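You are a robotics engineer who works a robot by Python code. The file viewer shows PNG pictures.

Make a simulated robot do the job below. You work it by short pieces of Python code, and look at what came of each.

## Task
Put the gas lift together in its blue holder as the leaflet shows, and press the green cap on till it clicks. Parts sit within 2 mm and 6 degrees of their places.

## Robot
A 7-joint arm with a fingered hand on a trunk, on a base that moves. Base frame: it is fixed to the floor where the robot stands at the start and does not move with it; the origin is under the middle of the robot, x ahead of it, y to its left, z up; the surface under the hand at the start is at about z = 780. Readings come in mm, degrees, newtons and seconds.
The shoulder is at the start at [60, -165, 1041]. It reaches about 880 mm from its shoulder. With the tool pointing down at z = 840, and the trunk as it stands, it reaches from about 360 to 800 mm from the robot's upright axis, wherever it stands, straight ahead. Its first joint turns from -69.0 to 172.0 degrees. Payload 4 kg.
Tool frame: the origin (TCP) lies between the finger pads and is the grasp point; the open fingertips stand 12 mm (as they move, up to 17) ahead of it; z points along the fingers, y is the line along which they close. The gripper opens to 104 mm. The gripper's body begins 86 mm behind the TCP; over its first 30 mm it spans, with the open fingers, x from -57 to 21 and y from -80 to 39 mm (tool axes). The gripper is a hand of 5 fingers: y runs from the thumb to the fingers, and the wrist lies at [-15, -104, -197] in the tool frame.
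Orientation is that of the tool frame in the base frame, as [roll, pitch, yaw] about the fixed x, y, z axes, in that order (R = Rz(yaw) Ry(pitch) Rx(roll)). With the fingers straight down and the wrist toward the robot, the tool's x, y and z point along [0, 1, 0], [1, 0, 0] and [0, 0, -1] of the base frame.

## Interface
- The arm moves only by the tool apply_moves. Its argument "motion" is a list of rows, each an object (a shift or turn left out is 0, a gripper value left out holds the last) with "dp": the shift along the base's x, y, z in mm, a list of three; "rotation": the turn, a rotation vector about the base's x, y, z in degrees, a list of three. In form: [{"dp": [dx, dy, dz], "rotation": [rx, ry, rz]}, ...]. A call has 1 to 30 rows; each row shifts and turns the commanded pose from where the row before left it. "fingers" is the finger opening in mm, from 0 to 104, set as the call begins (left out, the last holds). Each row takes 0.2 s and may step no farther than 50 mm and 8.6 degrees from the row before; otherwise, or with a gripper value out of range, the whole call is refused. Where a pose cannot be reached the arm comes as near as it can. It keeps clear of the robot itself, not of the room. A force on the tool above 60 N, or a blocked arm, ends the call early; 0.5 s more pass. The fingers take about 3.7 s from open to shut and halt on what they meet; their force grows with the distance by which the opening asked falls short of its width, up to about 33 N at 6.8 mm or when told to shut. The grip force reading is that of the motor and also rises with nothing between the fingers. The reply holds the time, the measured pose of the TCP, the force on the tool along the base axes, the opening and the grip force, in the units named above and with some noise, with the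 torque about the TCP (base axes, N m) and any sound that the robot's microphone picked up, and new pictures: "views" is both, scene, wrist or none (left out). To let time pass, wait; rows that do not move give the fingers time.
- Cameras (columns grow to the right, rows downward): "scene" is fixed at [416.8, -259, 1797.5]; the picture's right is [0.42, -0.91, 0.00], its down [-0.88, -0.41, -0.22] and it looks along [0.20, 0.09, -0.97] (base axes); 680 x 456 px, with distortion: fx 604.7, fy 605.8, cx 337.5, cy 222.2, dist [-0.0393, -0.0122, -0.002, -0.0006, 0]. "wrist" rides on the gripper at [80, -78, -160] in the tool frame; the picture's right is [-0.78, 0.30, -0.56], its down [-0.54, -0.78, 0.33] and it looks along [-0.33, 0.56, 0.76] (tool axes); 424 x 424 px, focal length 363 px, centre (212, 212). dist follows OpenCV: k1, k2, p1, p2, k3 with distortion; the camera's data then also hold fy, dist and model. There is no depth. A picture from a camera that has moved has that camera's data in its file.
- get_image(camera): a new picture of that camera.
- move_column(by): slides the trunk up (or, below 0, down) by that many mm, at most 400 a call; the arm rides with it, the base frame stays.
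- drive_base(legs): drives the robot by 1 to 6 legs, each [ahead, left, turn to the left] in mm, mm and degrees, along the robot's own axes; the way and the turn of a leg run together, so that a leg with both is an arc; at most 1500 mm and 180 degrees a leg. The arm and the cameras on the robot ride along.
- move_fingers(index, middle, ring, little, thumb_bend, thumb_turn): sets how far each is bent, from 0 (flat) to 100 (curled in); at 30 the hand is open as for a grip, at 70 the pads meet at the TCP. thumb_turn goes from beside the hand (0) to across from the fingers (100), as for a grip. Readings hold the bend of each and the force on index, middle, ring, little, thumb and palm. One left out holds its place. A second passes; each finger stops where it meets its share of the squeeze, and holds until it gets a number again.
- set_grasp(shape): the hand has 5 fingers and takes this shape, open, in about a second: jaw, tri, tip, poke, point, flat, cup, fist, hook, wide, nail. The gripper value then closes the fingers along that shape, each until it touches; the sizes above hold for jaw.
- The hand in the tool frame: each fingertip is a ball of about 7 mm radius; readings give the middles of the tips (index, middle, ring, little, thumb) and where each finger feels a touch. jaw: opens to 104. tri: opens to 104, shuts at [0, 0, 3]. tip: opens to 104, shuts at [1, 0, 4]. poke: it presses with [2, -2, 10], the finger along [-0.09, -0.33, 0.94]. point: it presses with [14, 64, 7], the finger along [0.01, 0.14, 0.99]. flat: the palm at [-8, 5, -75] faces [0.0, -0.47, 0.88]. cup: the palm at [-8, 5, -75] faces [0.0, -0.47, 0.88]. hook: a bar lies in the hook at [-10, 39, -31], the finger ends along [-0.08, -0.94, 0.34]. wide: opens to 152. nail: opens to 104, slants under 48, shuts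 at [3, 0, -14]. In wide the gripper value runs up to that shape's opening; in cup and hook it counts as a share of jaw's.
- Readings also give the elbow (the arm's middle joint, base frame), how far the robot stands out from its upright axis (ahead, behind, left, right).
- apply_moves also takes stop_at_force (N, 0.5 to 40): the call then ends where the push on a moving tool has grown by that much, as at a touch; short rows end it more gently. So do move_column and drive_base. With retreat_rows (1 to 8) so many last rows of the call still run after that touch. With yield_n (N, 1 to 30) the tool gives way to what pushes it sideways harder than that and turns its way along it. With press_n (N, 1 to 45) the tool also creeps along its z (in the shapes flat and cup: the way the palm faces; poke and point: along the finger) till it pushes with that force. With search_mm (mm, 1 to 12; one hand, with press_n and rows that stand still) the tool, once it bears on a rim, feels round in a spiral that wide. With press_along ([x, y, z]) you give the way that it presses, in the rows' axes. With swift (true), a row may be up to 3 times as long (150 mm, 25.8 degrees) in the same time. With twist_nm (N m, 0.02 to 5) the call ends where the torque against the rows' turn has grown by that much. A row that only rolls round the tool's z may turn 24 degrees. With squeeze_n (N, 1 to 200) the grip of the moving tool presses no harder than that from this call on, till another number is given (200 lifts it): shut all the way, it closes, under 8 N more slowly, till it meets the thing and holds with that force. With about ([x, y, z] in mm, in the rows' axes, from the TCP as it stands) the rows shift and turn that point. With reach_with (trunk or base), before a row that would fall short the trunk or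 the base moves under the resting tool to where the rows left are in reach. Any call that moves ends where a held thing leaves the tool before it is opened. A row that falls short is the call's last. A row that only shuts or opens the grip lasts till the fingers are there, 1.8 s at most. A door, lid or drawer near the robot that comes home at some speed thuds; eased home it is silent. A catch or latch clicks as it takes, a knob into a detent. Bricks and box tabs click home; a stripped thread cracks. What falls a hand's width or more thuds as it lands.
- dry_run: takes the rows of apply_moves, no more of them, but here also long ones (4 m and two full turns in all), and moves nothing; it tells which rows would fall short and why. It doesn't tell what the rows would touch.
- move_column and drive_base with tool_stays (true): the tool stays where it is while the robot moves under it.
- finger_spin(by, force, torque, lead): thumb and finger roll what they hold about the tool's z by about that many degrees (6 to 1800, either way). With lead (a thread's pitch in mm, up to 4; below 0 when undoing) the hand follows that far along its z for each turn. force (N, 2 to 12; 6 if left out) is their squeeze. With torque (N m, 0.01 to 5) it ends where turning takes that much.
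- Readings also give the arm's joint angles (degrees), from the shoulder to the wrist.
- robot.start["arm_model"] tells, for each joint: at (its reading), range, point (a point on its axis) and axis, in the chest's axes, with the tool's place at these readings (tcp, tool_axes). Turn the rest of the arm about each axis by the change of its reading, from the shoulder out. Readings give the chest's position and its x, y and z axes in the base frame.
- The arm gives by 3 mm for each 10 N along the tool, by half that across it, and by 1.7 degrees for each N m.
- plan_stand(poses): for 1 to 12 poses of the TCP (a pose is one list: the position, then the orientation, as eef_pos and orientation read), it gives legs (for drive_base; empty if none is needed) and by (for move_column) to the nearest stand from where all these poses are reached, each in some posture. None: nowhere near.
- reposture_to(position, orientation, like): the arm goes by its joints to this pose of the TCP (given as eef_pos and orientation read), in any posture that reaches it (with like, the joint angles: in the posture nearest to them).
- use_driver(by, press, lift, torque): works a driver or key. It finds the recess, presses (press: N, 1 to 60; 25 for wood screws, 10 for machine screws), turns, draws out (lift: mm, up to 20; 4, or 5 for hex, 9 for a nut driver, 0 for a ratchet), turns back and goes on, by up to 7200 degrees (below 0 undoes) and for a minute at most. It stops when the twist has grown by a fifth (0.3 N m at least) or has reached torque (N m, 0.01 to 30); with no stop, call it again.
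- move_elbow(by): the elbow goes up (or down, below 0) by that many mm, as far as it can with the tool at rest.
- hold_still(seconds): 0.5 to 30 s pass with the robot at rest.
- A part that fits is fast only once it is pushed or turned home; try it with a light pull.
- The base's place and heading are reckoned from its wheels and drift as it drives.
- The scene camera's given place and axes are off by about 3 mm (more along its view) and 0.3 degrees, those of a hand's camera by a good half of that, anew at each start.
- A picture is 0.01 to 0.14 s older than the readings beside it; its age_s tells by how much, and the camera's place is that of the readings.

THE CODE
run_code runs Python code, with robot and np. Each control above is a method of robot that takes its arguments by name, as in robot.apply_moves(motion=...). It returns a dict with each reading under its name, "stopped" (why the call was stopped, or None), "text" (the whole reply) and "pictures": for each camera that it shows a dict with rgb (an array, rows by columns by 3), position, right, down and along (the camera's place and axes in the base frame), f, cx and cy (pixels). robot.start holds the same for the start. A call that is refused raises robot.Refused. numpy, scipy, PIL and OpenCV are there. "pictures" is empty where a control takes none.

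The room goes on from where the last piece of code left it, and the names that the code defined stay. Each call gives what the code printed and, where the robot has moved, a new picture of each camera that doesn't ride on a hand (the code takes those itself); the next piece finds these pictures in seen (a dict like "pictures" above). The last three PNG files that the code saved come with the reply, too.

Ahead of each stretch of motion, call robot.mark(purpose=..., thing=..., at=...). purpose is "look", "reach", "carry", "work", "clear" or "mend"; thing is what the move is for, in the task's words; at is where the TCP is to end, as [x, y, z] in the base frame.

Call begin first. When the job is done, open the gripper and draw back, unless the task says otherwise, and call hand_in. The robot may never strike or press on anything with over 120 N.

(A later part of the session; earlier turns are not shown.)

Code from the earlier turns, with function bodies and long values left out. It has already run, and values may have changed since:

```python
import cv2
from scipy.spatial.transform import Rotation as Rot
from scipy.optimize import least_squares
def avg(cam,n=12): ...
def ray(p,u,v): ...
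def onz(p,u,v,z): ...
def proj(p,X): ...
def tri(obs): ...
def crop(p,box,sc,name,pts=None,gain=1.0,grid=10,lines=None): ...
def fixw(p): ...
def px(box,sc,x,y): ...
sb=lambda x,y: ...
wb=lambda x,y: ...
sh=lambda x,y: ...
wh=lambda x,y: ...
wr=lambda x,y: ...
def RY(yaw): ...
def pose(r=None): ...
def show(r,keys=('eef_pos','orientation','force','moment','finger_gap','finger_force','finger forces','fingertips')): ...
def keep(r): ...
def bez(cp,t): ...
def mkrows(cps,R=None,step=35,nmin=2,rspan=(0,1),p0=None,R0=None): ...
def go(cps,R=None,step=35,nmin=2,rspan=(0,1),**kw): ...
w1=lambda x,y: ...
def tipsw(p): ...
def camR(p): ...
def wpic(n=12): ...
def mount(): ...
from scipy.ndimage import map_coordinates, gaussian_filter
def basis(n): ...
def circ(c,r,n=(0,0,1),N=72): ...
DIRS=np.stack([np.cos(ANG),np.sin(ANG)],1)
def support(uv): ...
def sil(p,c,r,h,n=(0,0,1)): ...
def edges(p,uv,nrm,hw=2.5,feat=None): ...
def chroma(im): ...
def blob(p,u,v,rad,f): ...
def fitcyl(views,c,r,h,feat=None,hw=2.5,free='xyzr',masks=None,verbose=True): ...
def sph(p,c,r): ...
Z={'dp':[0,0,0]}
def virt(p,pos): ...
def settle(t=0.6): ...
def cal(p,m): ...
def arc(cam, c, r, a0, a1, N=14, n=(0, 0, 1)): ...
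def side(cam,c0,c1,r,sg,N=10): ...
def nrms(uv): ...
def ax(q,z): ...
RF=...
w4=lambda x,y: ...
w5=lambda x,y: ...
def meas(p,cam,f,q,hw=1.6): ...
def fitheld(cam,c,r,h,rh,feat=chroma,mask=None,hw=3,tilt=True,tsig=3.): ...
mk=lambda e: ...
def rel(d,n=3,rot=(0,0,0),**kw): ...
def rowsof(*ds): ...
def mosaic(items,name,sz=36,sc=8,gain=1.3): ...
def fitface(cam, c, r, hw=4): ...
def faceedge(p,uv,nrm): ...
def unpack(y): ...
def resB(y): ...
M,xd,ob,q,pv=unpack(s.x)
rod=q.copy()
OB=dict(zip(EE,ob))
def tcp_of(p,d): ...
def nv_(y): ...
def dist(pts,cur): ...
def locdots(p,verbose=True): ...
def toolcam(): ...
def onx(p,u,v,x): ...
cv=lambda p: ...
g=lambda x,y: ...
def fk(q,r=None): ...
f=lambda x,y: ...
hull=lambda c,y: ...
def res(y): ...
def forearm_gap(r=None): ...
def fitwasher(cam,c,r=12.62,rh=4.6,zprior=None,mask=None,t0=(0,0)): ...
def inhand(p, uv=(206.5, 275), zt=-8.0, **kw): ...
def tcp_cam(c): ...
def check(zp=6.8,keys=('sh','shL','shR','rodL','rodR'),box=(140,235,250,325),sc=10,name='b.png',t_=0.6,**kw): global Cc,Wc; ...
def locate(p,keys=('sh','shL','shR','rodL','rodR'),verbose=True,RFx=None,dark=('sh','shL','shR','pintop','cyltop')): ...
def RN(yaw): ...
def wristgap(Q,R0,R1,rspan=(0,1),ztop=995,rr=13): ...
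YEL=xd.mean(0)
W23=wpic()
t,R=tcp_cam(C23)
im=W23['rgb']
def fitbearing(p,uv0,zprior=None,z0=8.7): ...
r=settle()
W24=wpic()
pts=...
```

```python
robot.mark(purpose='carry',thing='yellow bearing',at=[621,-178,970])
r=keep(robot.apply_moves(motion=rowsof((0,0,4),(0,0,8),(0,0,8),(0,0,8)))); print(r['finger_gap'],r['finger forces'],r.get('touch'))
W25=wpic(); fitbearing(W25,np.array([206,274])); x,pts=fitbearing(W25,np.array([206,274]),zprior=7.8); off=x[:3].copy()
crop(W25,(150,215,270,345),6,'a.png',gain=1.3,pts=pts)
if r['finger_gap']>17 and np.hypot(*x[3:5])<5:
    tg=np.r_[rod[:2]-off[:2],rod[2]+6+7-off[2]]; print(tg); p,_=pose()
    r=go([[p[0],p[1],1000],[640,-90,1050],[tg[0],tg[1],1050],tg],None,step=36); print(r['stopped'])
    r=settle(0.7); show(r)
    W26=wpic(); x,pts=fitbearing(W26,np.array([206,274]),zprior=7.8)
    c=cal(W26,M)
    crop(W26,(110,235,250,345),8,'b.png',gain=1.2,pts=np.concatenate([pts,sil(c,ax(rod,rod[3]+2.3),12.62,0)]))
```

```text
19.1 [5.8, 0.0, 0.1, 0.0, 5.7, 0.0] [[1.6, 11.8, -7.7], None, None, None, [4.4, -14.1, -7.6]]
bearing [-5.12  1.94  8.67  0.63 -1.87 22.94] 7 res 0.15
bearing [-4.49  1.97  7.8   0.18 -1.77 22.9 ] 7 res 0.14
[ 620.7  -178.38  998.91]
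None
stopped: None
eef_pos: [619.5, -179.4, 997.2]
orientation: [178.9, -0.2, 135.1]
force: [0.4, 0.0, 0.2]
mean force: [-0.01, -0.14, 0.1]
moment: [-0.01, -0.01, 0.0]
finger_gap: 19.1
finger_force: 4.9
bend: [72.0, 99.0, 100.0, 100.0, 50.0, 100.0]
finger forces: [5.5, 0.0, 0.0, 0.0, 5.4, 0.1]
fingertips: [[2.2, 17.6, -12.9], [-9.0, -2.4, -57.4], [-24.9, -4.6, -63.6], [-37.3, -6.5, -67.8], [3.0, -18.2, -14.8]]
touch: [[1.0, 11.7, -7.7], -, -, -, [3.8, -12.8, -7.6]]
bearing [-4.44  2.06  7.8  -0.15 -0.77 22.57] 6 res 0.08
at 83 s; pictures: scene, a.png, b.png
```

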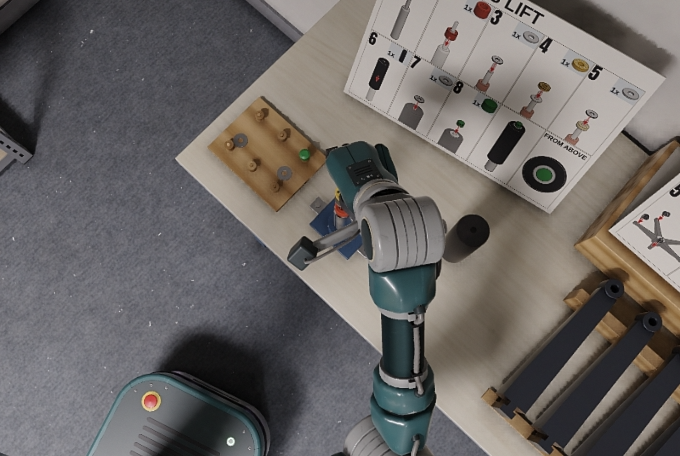

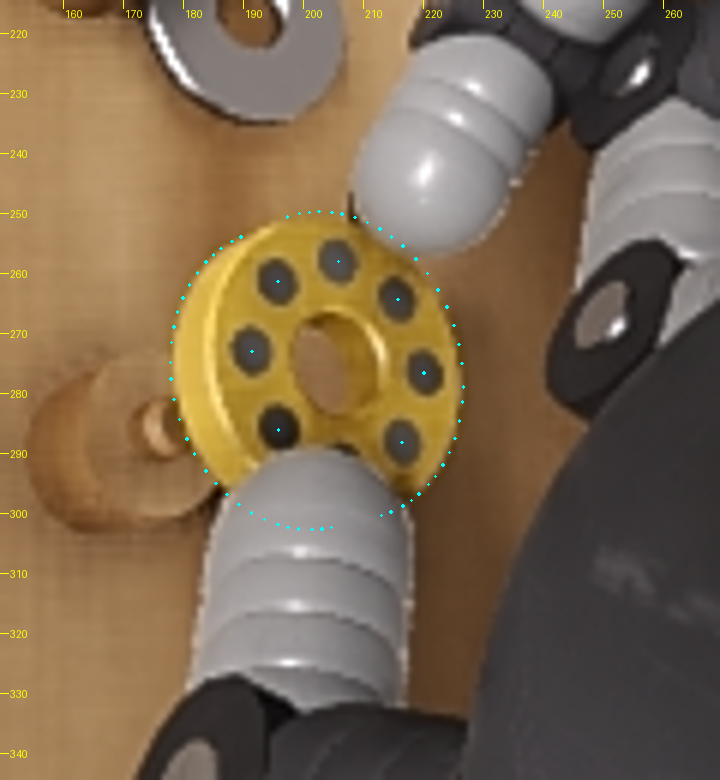

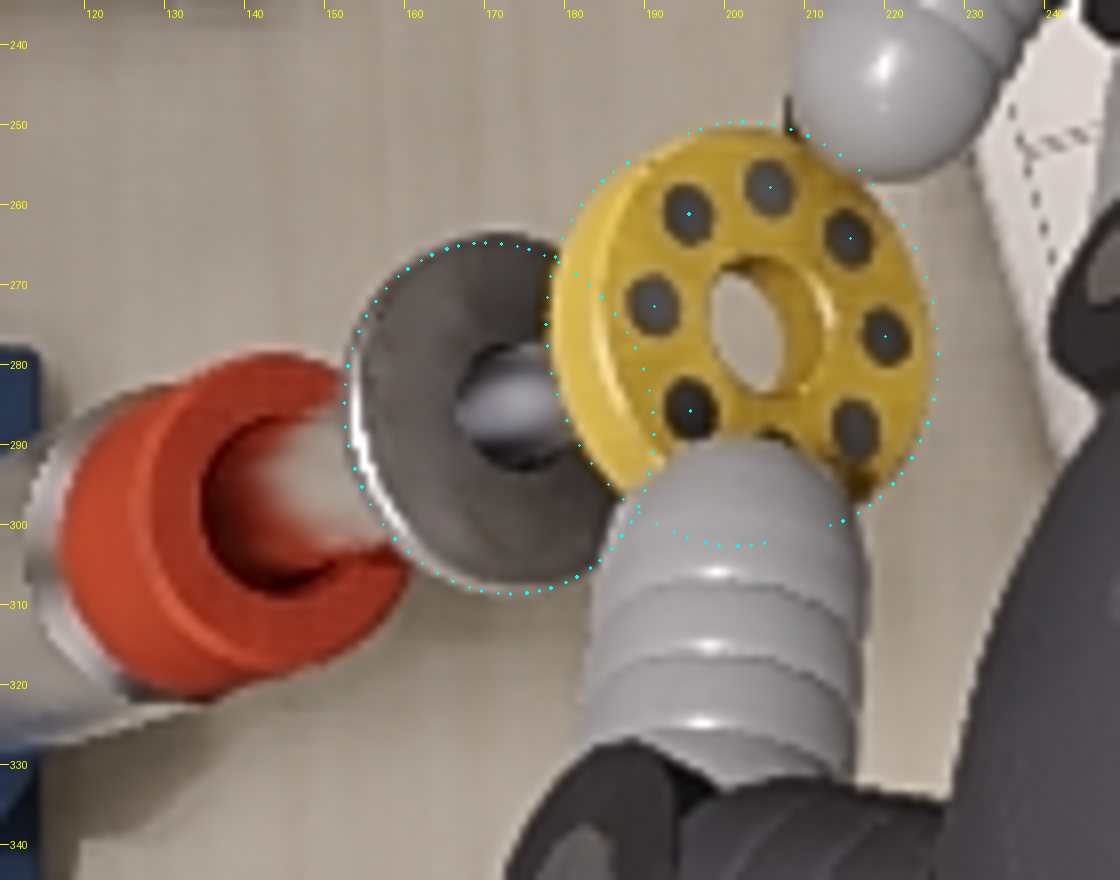

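```python
def locface(p,z,r=12.62,mask=None,xy=None,verbose=True):
    mask=mask or (lambda e:(e[:,0]<176)|((e[:,1]>303)&(e[:,0]<181)))
    c0=ax(rod,z) if xy is None else np.r_[xy,z]; d=np.zeros(6)
    for it in range(4):
        cam=cal(p,M+d); uv=sil(cam,c0,r,0); e,ok=faceedge(cam,uv,DIRS); ok&=mask(uv)
        def res(d):
            o=((sil(cal(p,M+d),c0,r,0)-e)*DIRS).sum(1)[ok]; o=o/(1+(o/0.4)**2)**0.25
            return np.r_[o,d[:3]/0.6*.45,d[3:]/0.1*.45]
        s=least_squares(res,d); d=s.x
    if verbose: print('corr',d,round(np.median(abs(s.fun)),2),ok.sum())
    return cal(p,M+d)
def errz(t,off,cam,z):
    # move the estimate along the line of sight to the TCP height z
    v=t-cam['position']; t=t+v*(z-t[2])/v[2]; return t+off-rod[:3]
Cc=locface(W26,rod[3]+2.3); t,R=tcp_cam(Cc); print(t,'err',t+x[:3]-rod[:3],errz(t,x[:3],Cc,(t[2]+W26['eef'][2])/2))
crop(W26,(140,245,230,325),12,'b.png',gain=1.4,pts=np.concatenate([sil(Cc,ax(rod,rod[3]+2.3),12.62,0),sil(Cc,ax(rod,rod[3]+2.3),4,0)[::2]]+[RF[k](Cc,rod) for k in ('pinL','pinR','rodL','rodR','pintop')]))
```

```text
corr [-0.72  0.49  0.1  -0.05 -0.07  0.01] 0.2 36
[ 619.99 -179.69  997.02] err [-0.66 -1.21 11.11] [-0.73 -1.21 11.2 ]
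at 83 s; pictures: b.png
```

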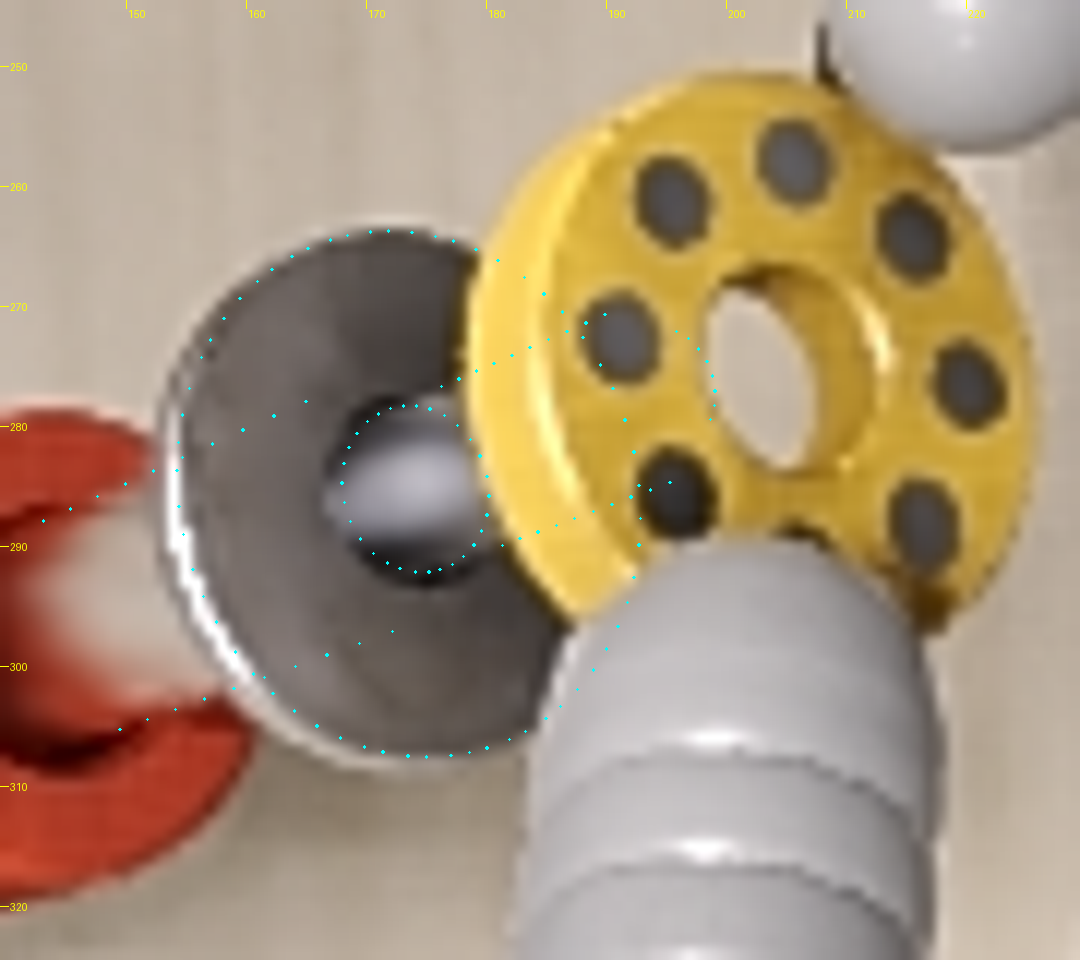

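```python
r=keep(robot.apply_moves(motion=rowsof((.4,1.0,-2),(.2,.4,-2.4)),stop_at_force=1.5)); print(r['stopped'])
r=settle(); print(r['eef_pos'],r['mean force'])
Wc=wpic(); x,pts=fitbearing(Wc,np.array([206,274]),zprior=7.8)
Cc=locface(Wc,rod[3]+2.3); t,R=tcp_cam(Cc); print(t,'err',t+x[:3]-rod[:3],errz(t,x[:3],Cc,(t[2]+Wc['eef'][2]+2*(997.1-4.4))/4))
crop(Wc,(140,245,230,325),12,'b.png',gain=1.4,pts=np.concatenate([sil(Cc,ax(rod,rod[3]+2.3),12.62,0)]+[RF[k](Cc,rod) for k in ('rodL','rodR','pintop')]))
```

```text
None
[621.0, -176.9, 994.9] [-0.07, 0.33, -0.28]
bearing [-4.49  2.01  7.8  -0.06 -0.85 22.45] 6 res 0.06
corr [-0.46 -0.16  0.23  0.02 -0.04  0.01] 0.19 34
[ 620.75 -178.17  994.45] err [0.05 0.26 8.54] [0.6  0.26 7.77]
at 85 s; pictures: scene, b.png
```

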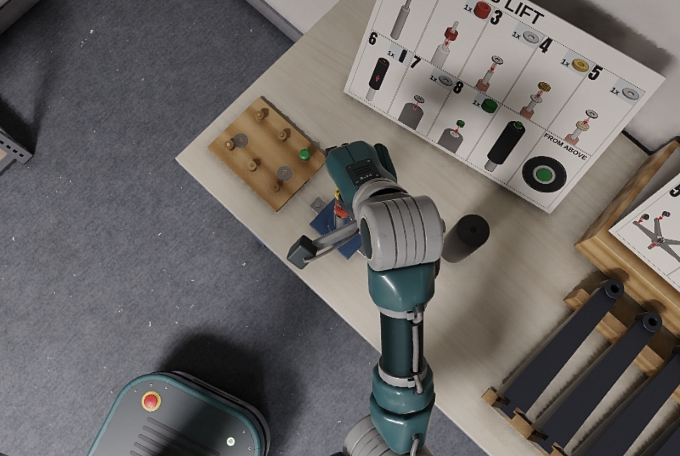

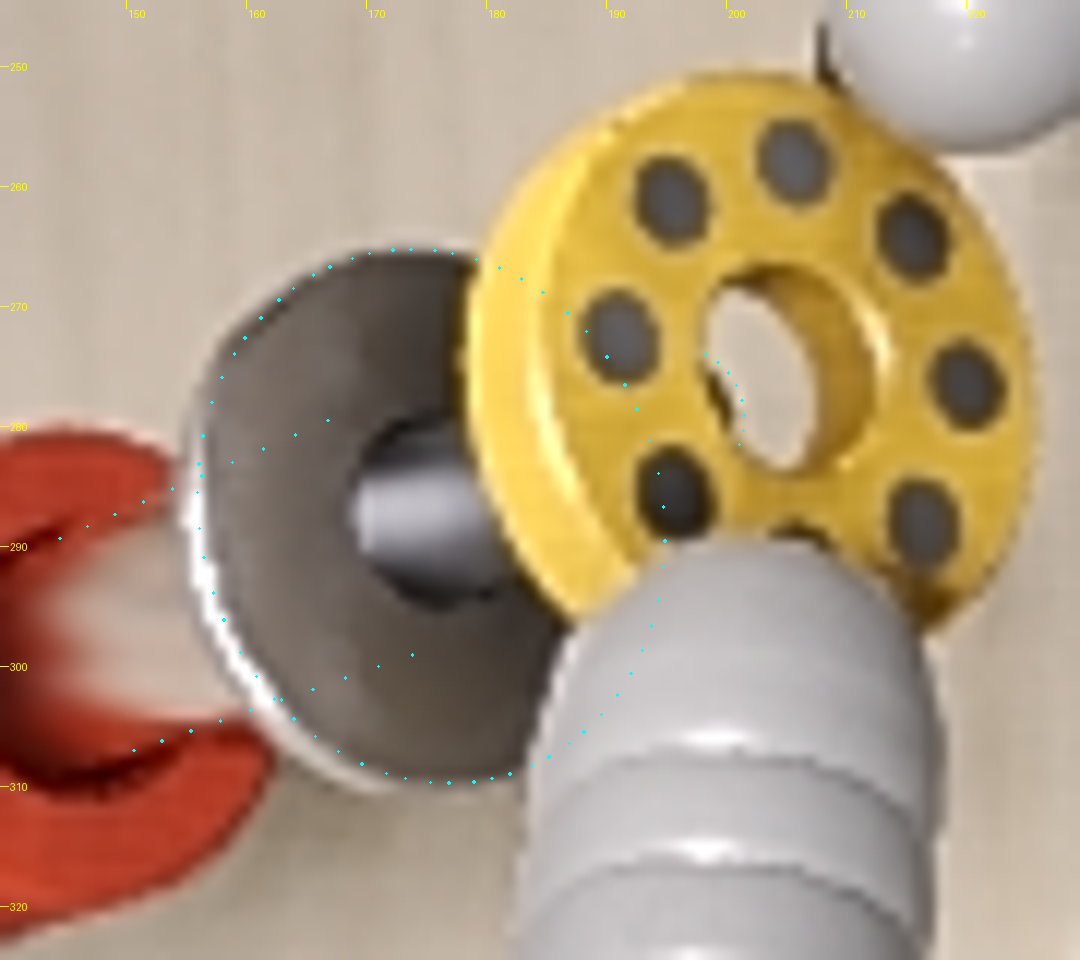

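```python
r=keep(robot.apply_moves(motion=rowsof((-.7,-.1,-.7),(0,0,-1.3),(0,0,-1.5),(0,0,-2),(0,0,-3),(0,0,-4),(0,0,-4.5),(0,0,-3.5),(0,0,-2),(0,0,-1.3),(0,0,-1)),stop_at_force=1.8)); print(r['stopped'])
r=settle(0.5); show(r)
Wc=wpic()
crop(Wc,(140,225,260,325),9,'b.png',gain=1.3,pts=np.concatenate([f(cal(Wc,M),rod) for f in RF.values()]))
```

```text
stopped in row 11: the force on the tool changed by as much as was asked; the commanded pose now lies on the row's line, as far along as the tool got
stopped: None
eef_pos: [619.7, -178.2, 971.4]
orientation: [178.9, -0.2, 135.1]
force: [-0.2, -0.5, -0.6]
mean force: [-0.38, -0.44, 0.18]
moment: [-0.03, -0.02, -0.02]
finger_gap: 19.1
finger_force: 5.1
bend: [72.0, 99.0, 100.0, 100.0, 50.0, 100.0]
finger forces: [5.8, 0.0, 0.0, 0.0, 5.4, 0.0]
fingertips: [[2.2, 17.6, -12.9], [-9.0, -2.4, -57.4], [-24.9, -4.6, -63.6], [-37.3, -6.5, -67.8], [3.0, -18.2, -14.8]]
touch: [[1.0, 12.2, -8.3], -, -, -, [2.8, -14.2, -7.3]]
at 88 s; pictures: scene, b.png
```

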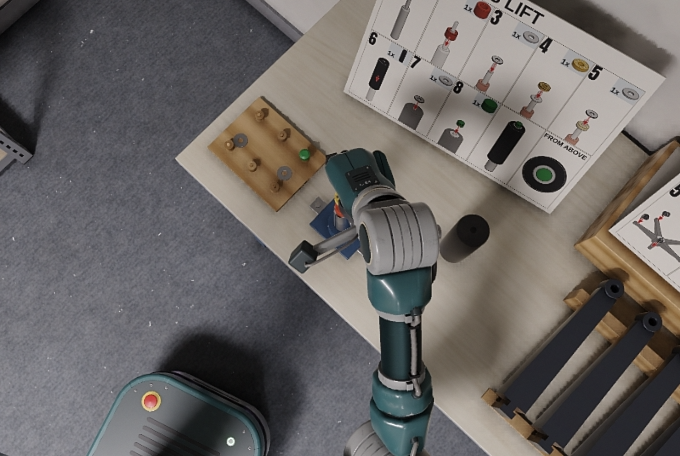

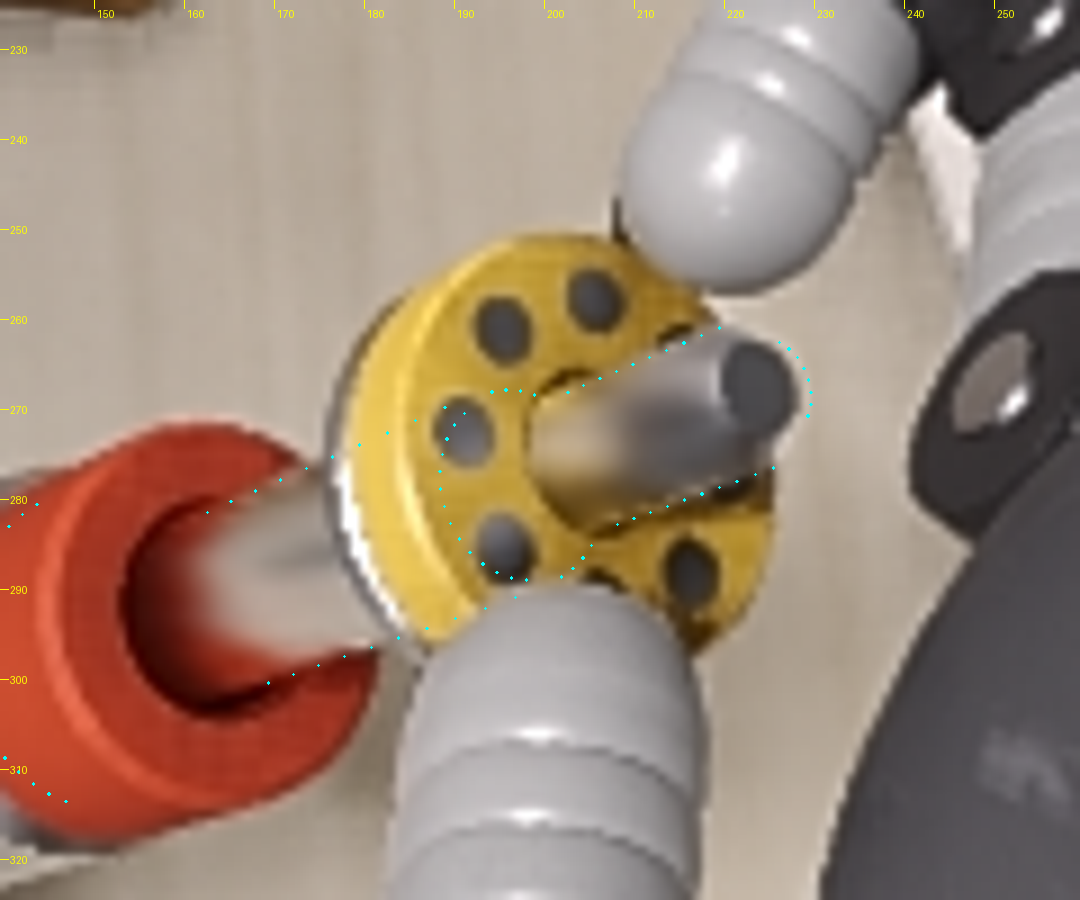

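```python
robot.mark(purpose='clear',thing='yellow bearing',at=[620,-178,1003])
r=keep(robot.apply_moves(motion=[Z],fingers=36))
r=keep(robot.apply_moves(motion=rowsof((0,0,6),(0,0,11),(0,0,14))))
p,R0=pose()
wB=np.r_[OB['wB'][:2],789.2]; Rn=RY(124)*Rot.from_rotvec([-1.3,-6,0],degrees=True); NM=np.array([3.7,-0.8,-7.7])
tg=wB-Rn.apply(NM)+[0,0,7]; print(tg,'wrist',tg+Rn.apply([-15,-104,-197]))
robot.mark(purpose='reach',thing='washer',at=[float(tg[0]),float(tg[1]),782])
rows,Q=mkrows([p+[0,20,30],[tg[0],tg[1]+25,1010],[tg[0],tg[1],900],tg],Rn,step=40,rspan=(0.05,0.6)); g=wristgap(Q,R0,Rn,(0.05,0.6)); print(g)
assert g.min()>15
r=keep(robot.apply_moves(motion=rows)); print(r['stopped'])
r=settle(0.7); show(r); print(forearm_gap())
W27=wpic(); C27=cal(W27,M); t,R=tcp_cam(C27)
cw,_,m=fitface(C27,wB,12.62,3); print(cw,m,t,'in tool',R.inv().apply(cw[:3]-t))
crop(W27,(0,0,424,424),2.5,'b.png',gain=1.3,grid=20,pts=sil(C27,cw[:3],cw[3],0))
```

```text
[662.28 -49.61 788.95] wrist [ 569.26 -105.66  984.03]
[36. 36. 33. 30. 39. 54. 47. 46. 42. 32. 27. 27.]
None
stopped: None
eef_pos: [662.2, -48.3, 789.4]
orientation: [178.4, 6.2, 124.2]
force: [-0.5, -0.2, 0.1]
mean force: [0.01, 0.16, 0.12]
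moment: [-0.04, -0.01, -0.03]
finger_gap: 36.7
finger_force: 0.0
bend: [67.0, 93.0, 95.0, 96.0, 46.0, 100.0]
finger forces: [0.0, 0.0, 0.0, 0.0, 0.0, 0.0]
fingertips: [[2.0, 24.3, -13.9], [-8.4, -4.4, -47.0], [-25.6, -7.1, -56.4], [-35.7, -8.0, -62.0], [1.8, -25.9, -15.7]]
(np.float64(88.10309760241316), array([ 558.6 , -109.76,  983.37]), array([ 334.81, -308.91,  900.11]), array([ 565.59, -103.54,  985.97]))
[658.76 -46.02 789.2   12.61] 0.20333208377554163 [662.3  -48.89 789.04] in tool [ 4.32 -1.3  -0.67]
at 94 s; pictures: scene, b.png
```

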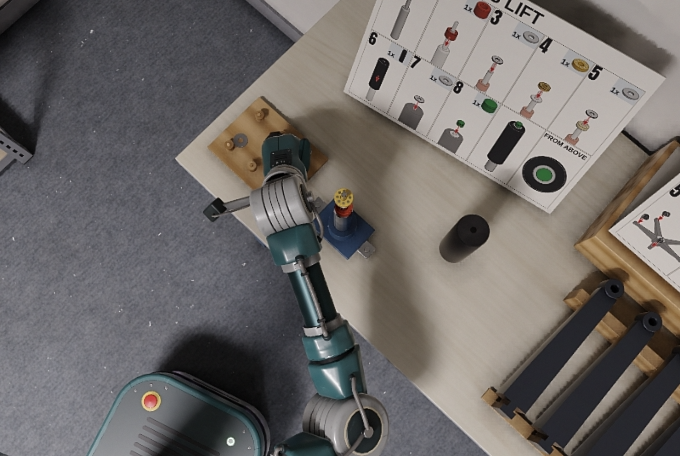

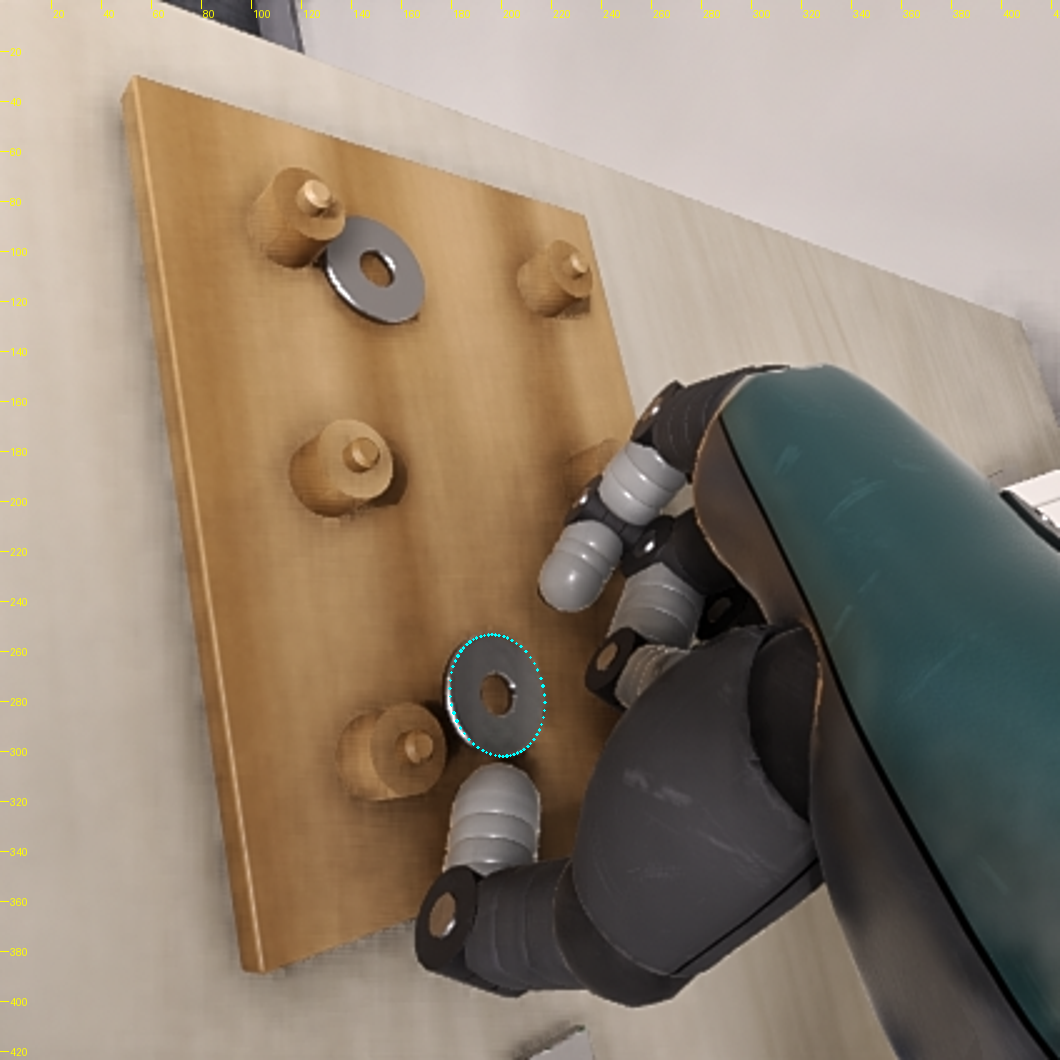

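```python
def nailpick(c0,pre):
    global Wc
    r=keep(robot.apply_moves(motion=rowsof(*pre)+[Z]*6,press_n=3,press_along=[0,0,-1])); show(r)
    Wc=wpic(); tc=toolcam(); tc['rgb']=Wc['rgb']
    x,pts=inhand(Wc,zprior=7.5,mask=lambda e:e[:,1]<300); it=Wc['R'].inv().apply(x[:3]); print('in tool',it)
    ff=r['finger forces']
    if ff[0]>0.5 and ff[4]>0.5 and max(ff[1:4])<0.4 and abs(it[0]-3.7)<1.3 and abs(it[1]+0.8)<2.5:
        r=keep(robot.apply_moves(motion=[Z]*3,fingers=0,squeeze_n=5,press_n=3,press_along=[0,0,-1])); show(r)
        Wc=wpic(); x,pts=inhand(Wc,zprior=7.5)
    crop(Wc,(150,215,270,345),8,'b.png',gain=1.4,pts=pts)
nailpick(wB,[(0,0,-2),(0,0,-1)])
```

```text
stopped: None
eef_pos: [663.5, -50.9, 781.5]
orientation: [178.4, 6.2, 124.2]
force: [-1.1, 0.2, 2.3]
mean force: [-0.1, 0.06, 1.85]
moment: [-0.01, 0.04, 0.01]
finger_gap: 36.7
finger_force: 0.1
bend: [67.0, 93.0, 95.0, 96.0, 47.0, 100.0]
finger forces: [0.8, 0.0, 0.1, 0.0, 2.3, 0.0]
fingertips: [[2.0, 24.3, -13.9], [-8.4, -4.4, -47.0], [-25.6, -7.1, -56.4], [-35.7, -8.0, -62.0], [1.8, -25.9, -15.7]]
touch: [[6.0, 22.6, -7.1], -, -, -, [2.5, -25.8, -7.6]]
joints allow a turn about the tool's z of: [100.0, -90.0]
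washer [-3.63  3.44  7.48  0.21 -0.77] hole r 4.75 res 0.16 56
in tool [ 4.05 -0.84 -7.99]
stopped: None
eef_pos: [662.3, -50.1, 782.0]
orientation: [178.4, 6.2, 124.3]
force: [-0.4, -1.2, 3.8]
mean force: [-0.25, -0.47, 2.88]
moment: [0.01, -0.01, 0.02]
finger_gap: 19.6
finger_force: 5.1
bend: [72.0, 98.0, 100.0, 100.0, 50.0, 100.0]
finger forces: [7.6, 0.0, 0.0, 0.0, 6.6, 0.0]
fingertips: [[3.1, 17.1, -12.5], [-8.6, -3.6, -53.7], [-24.9, -6.7, -62.9], [-36.2, -8.3, -68.3], [3.0, -18.7, -14.8]]
touch: [[3.8, 11.3, -8.2], -, -, -, [2.3, -14.0, -8.6]]
joints allow a turn about the tool's z of: [100.0, -90.0]
washer [-4.89  3.59  7.48  0.87 -1.32] hole r 4.53 res 0.17 33
at 98 s; pictures: scene, b.png
```

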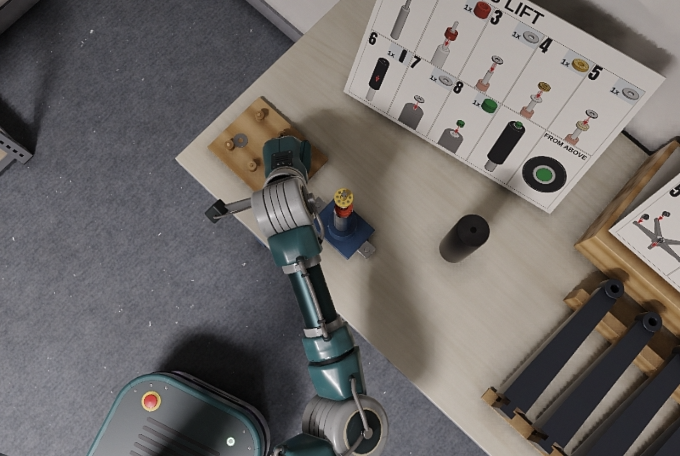

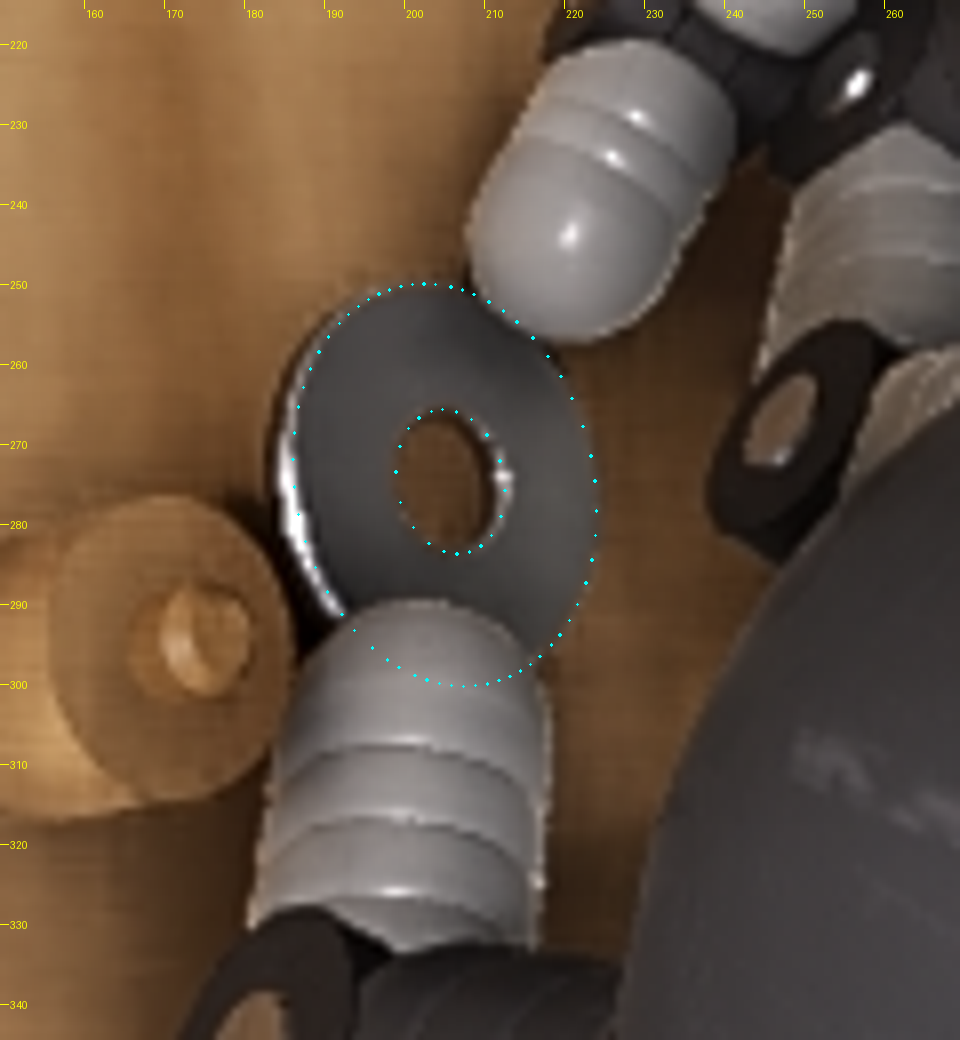

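```python
robot.mark(purpose='carry',thing='washer',at=[620.5,-180,973])
r=keep(robot.apply_moves(motion=rowsof((0,0,4),(0,0,8),(0,0,8),(0,0,8)))); print(r['finger_gap'],r['finger forces'],r.get('touch'))
Wc=wpic(); x,pts=inhand(Wc,zprior=6.8); off=x[:3].copy()
crop(Wc,(150,215,270,345),6,'a.png',gain=1.3,pts=pts)
if r['finger_gap']>17 and np.hypot(*x[3:5])<5:
    tg=np.r_[rod[:2]-off[:2],rod[2]+2.5+6-off[2]]; print(tg); p,R0=pose()
    rows,Q=mkrows([[p[0],p[1],980],[p[0],p[1]-10,1050],[tg[0],tg[1],1055],tg],None,step=36); g=wristgap(Q,R0,R0); print(g); assert g.min()>15
    r=keep(robot.apply_moves(motion=rows)); print(r['stopped'])
    r=settle(0.7); show(r)
    Wc=wpic(); x,pts=inhand(Wc,zprior=6.8)
    c=cal(Wc,M)
    crop(Wc,(110,235,250,345),8,'b.png',gain=1.2,pts=np.concatenate([pts,sil(c,ax(rod,rod[3]+8.5),8.75,0)]))
```

```text
19.4 [5.9, 0.0, 0.1, 0.0, 5.6, 0.1] [[2.9, 12.2, -8.4], None, None, None, [3.9, -14.5, -7.9]]
washer [-4.03  3.72  6.79  2.84  1.35] hole r 4.67 res 0.17 36
[ 620.24 -180.14  995.42]
[28. 31. 37. 42. 45. 48. 59. 59. 54. 52. 51. 46. 39. 33.]
None
stopped: None
eef_pos: [620.6, -180.3, 995.8]
orientation: [178.4, 6.3, 124.3]
force: [0.1, 0.1, 0.8]
mean force: [0.24, -0.18, -0.3]
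moment: [0.02, -0.01, 0.01]
finger_gap: 19.0
finger_force: 4.9
bend: [72.0, 100.0, 100.0, 100.0, 50.0, 100.0]
finger forces: [5.9, 0.0, 0.1, 0.0, 5.8, 0.0]
fingertips: [[3.1, 17.1, -12.5], [-7.6, -2.5, -57.0], [-24.8, -5.2, -64.4], [-36.1, -5.9, -69.7], [1.7, -19.8, -15.3]]
touch: [[2.9, 11.9, -6.9], -, -, -, [3.2, -14.1, -8.2]]
washer [-4.32  3.37  6.79  0.94 -0.19] hole r 4.76 res 0.12 33
at 103 s; pictures: scene, a.png, b.png
```

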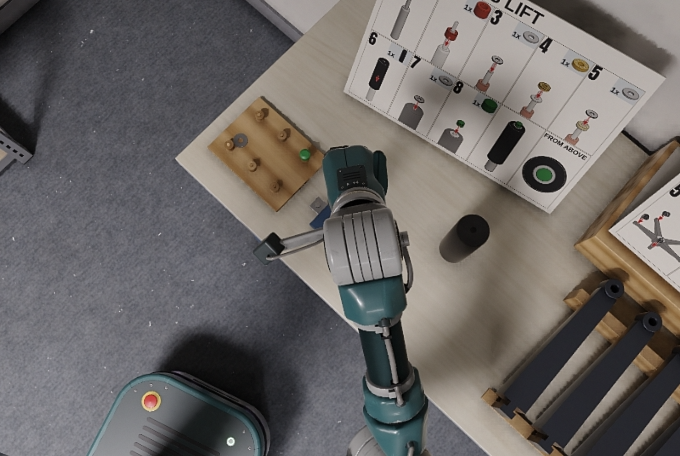

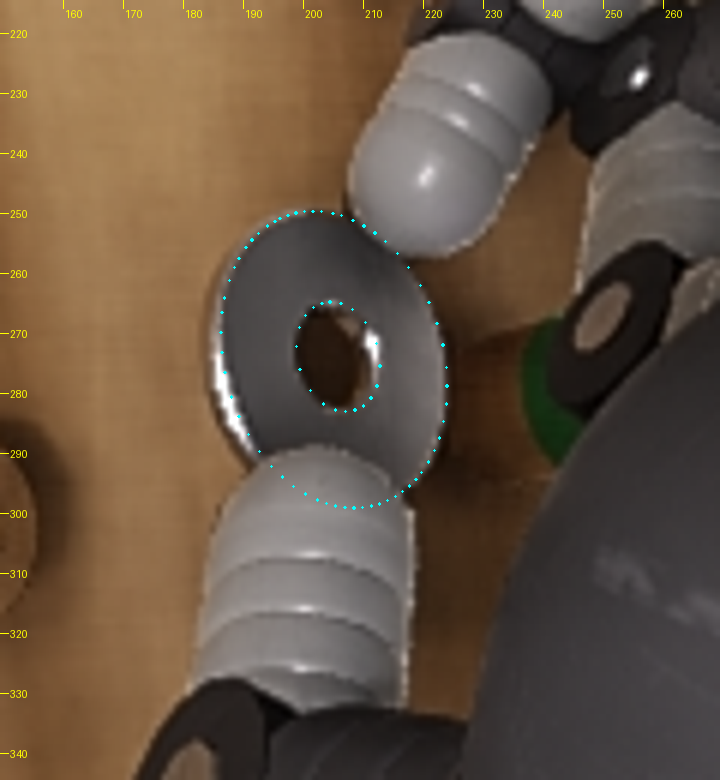

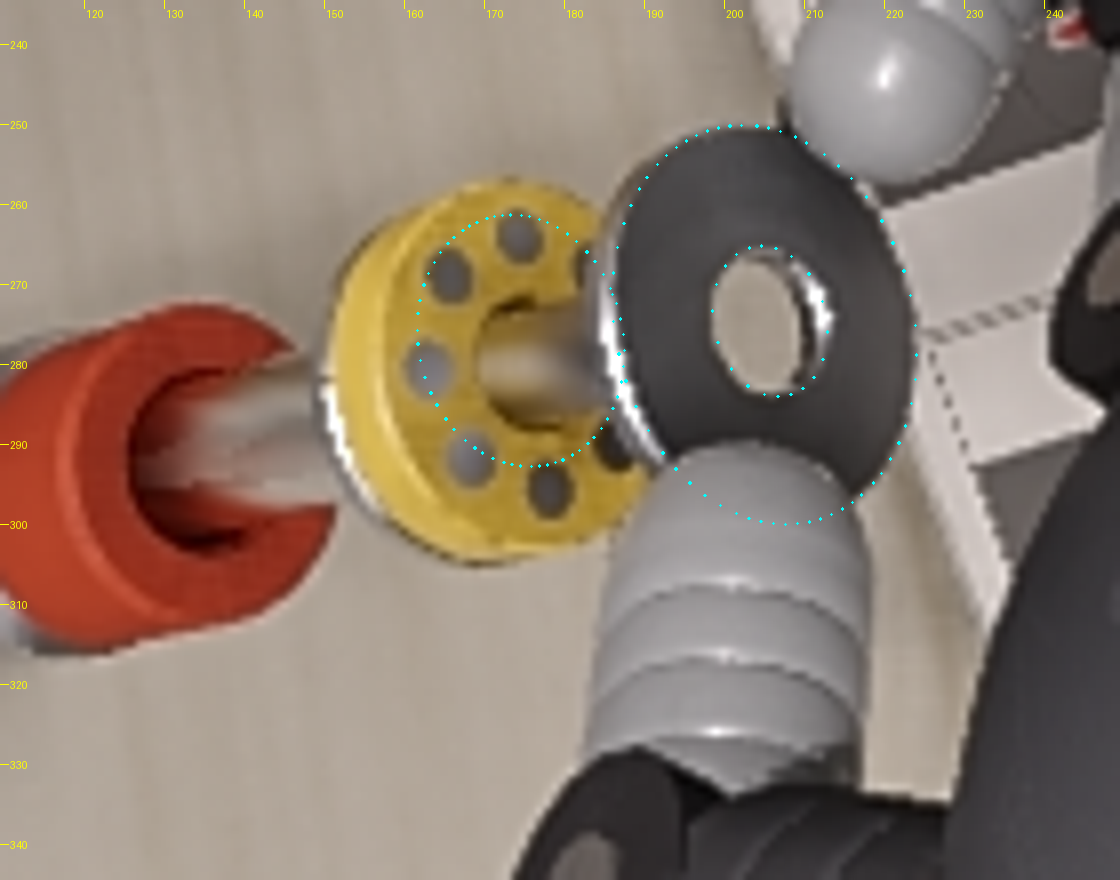

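```python
def locbear(p,uvs,z=977.9):
    o=np.array([blob(p,*a,5.2,lambda c:c[:,2]-c[:,0]) for a in uvs]); c=cal(p,M); c0=np.r_[rod[:2],z]
    X=np.array([onz(c,*a,z) for a in o])-c0; an=np.degrees(np.arctan2(X[:,1],X[:,0])); ph=np.degrees(np.angle(np.exp(8j*np.radians(an)).sum()))/8; k=np.round((an-ph)/45)
    def res(y):
        th=np.radians(y[6]+45*k); return np.r_[(proj(cal(p,M+y[:6]),c0+8.75*np.stack([np.cos(th),np.sin(th),0*th],1))-o).ravel(),y[:3]/.6*.45,y[3:6]/.1*.45]
    s=least_squares(res,np.r_[np.zeros(6),ph]); print('corr',s.x,s.fun[:-6].reshape(-1,2).mean(0))
    # remove what is left of the shift
    m=s.fun[:-6].reshape(-1,2).mean(0); d=s.x[:6]+np.r_[m*200/363,0,0,0,0]
    return cal(p,M+d),o
f=lambda x,y:px((110,235),8,x,y)
Cc,uvd=locbear(Wc,[f(519,238),f(450,276),f(429,368),f(470,460),f(550,490)])
t,R=tcp_cam(Cc); print(t,'err',t+x[:3]-rod[:3],errz(t,x[:3],Cc,(t[2]+Wc['eef'][2])/2)); zprev=(t[2]+Wc['eef'][2])/2
crop(Wc,(130,245,230,325),11,'b.png',gain=1.4,pts=np.concatenate([uvd]+[RF[k](Cc,rod) for k in ('rodL','rodR','pinL','pinR','pintop')]))
```

```text
corr [ -0.31  -1.19   0.16   0.12  -0.03   0.02 -22.75] [-0.02 -0.07]
[ 620.3  -181.22  996.25] err [-0.23 -1.43  9.33] [-0.04 -1.49  9.1 ]
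at 103 s; pictures: b.png
```

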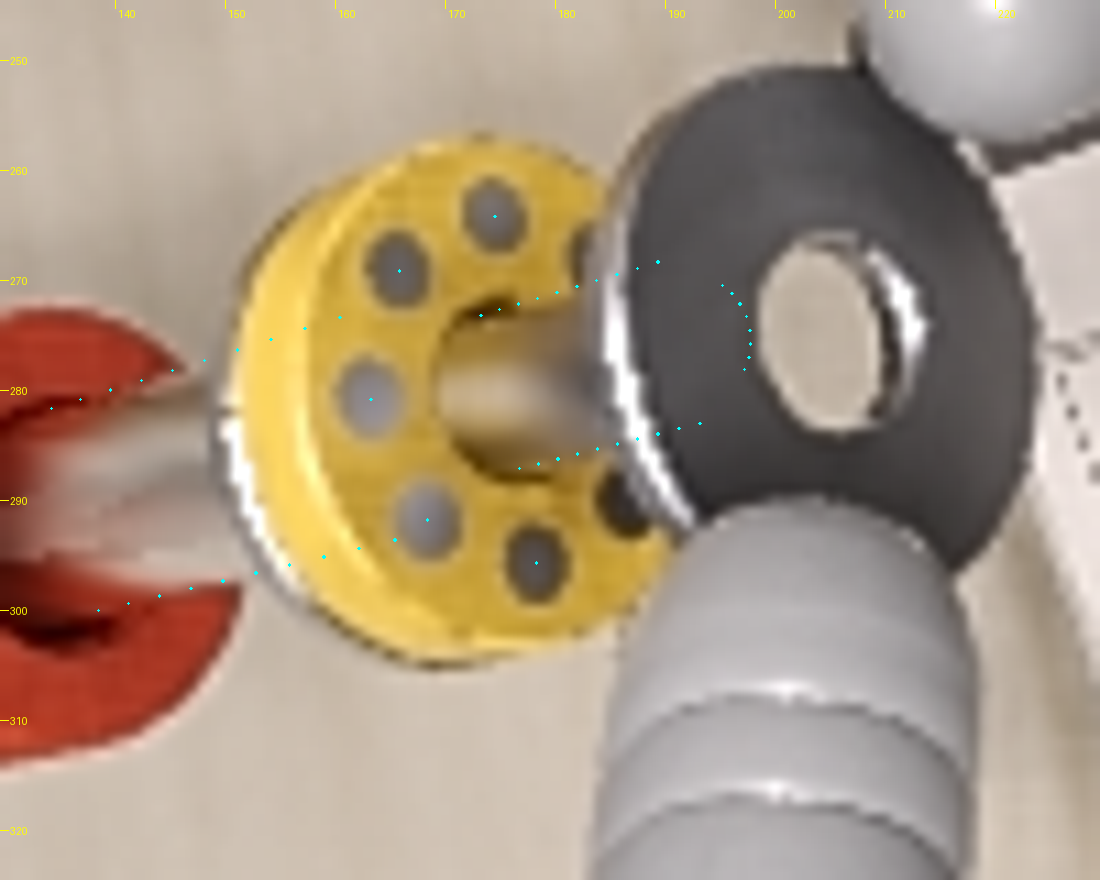

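```python
r=keep(robot.apply_moves(motion=rowsof((.1,1.0,-2.5),(0,.4,-2.5)),stop_at_force=1.5)); print(r['stopped'])
r=settle(); print(r['eef_pos'],r['mean force'])
Wc=wpic(); x,pts=inhand(Wc,zprior=6.8)
Cc,uvd2=locbear(Wc,uvd+[6,1.2])
t,R=tcp_cam(Cc); print(t,'err',t+x[:3]-rod[:3],errz(t,x[:3],Cc,(t[2]+Wc['eef'][2]+2*(zprev-5))/4))
crop(Wc,(130,245,230,325),11,'b.png',gain=1.4,pts=np.concatenate([uvd2]+[RF[k](Cc,rod) for k in ('rodL','rodR','pinL','pinR','pintop')]))
```

```text
None
[619.5, -180.2, 990.1] [-0.26, -0.05, -0.23]
washer [-4.27  3.35  6.79  1.03  0.07] hole r 4.67 res 0.16 34
corr [ -0.28  -1.24   0.54   0.13  -0.04   0.02 -26.3 ] [-0.03 -0.08]
[ 620.46 -179.26  990.75] err [-0.03  0.51  3.83] [-0.01  0.5   3.8 ]
at 105 s; pictures: scene, b.png
```

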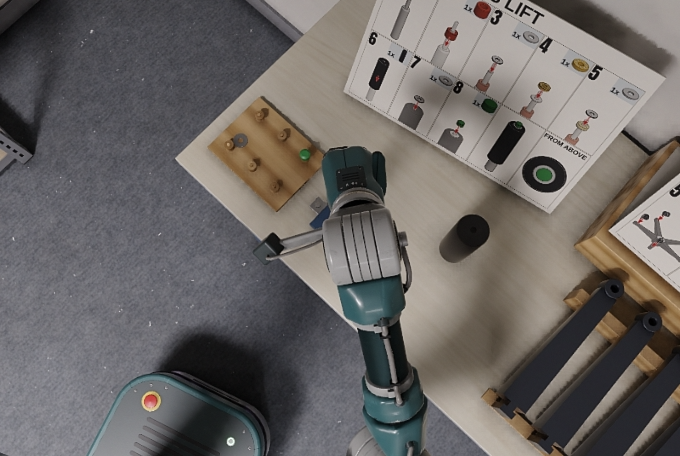

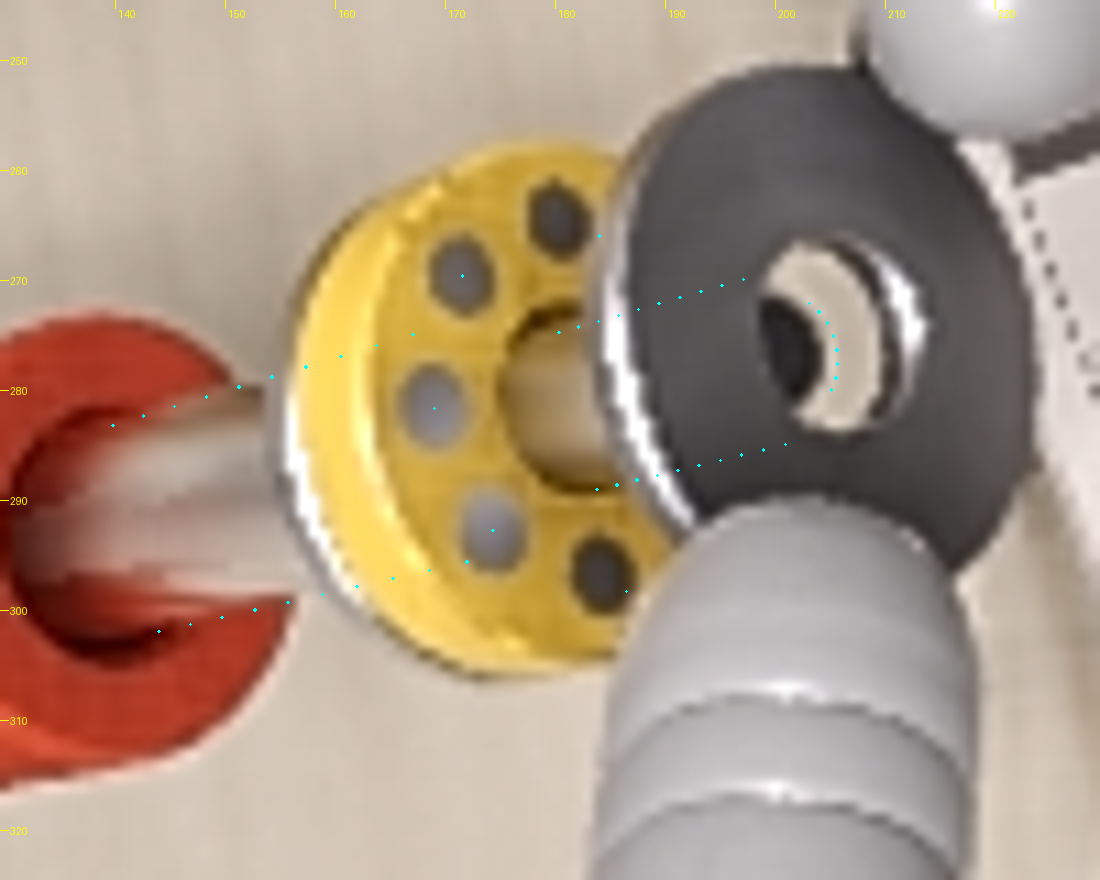

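```python
r=keep(robot.apply_moves(motion=rowsof((-.65,-.1,-.6),(0,0,-1.3),(0,0,-1.5),(0,0,-2),(0,0,-3),(0,0,-3.5),(0,0,-2.5),(0,0,-1.5),(0,0,-1.2),(0,0,-1)),stop_at_force=1.6)); print(r['stopped'])
r=settle(0.5); show(r)
Wc=wpic()
crop(Wc,(140,225,260,325),9,'b.png',gain=1.3,pts=np.concatenate([f(cal(Wc,M),rod) for f in RF.values()]))
```

```text
stopped in row 10: the force on the tool changed by as much as was asked; the commanded pose now lies on the row's line, as far along as the tool got
stopped: None
eef_pos: [619.5, -179.6, 974.8]
orientation: [178.4, 6.3, 124.3]
force: [0.1, 0.7, -0.1]
mean force: [-0.26, -0.5, -0.18]
moment: [0.01, 0.0, 0.0]
finger_gap: 19.1
finger_force: 5.5
bend: [72.0, 100.0, 100.0, 100.0, 50.0, 100.0]
finger forces: [6.4, 0.0, 0.0, 0.0, 6.3, 0.1]
fingertips: [[3.1, 17.1, -12.5], [-7.6, -2.5, -57.0], [-24.8, -5.2, -64.4], [-36.1, -5.9, -69.7], [2.1, -19.3, -14.1]]
touch: [[3.0, 11.4, -7.3], -, -, -, [3.1, -14.0, -8.4]]
at 108 s; pictures: scene, b.png
```

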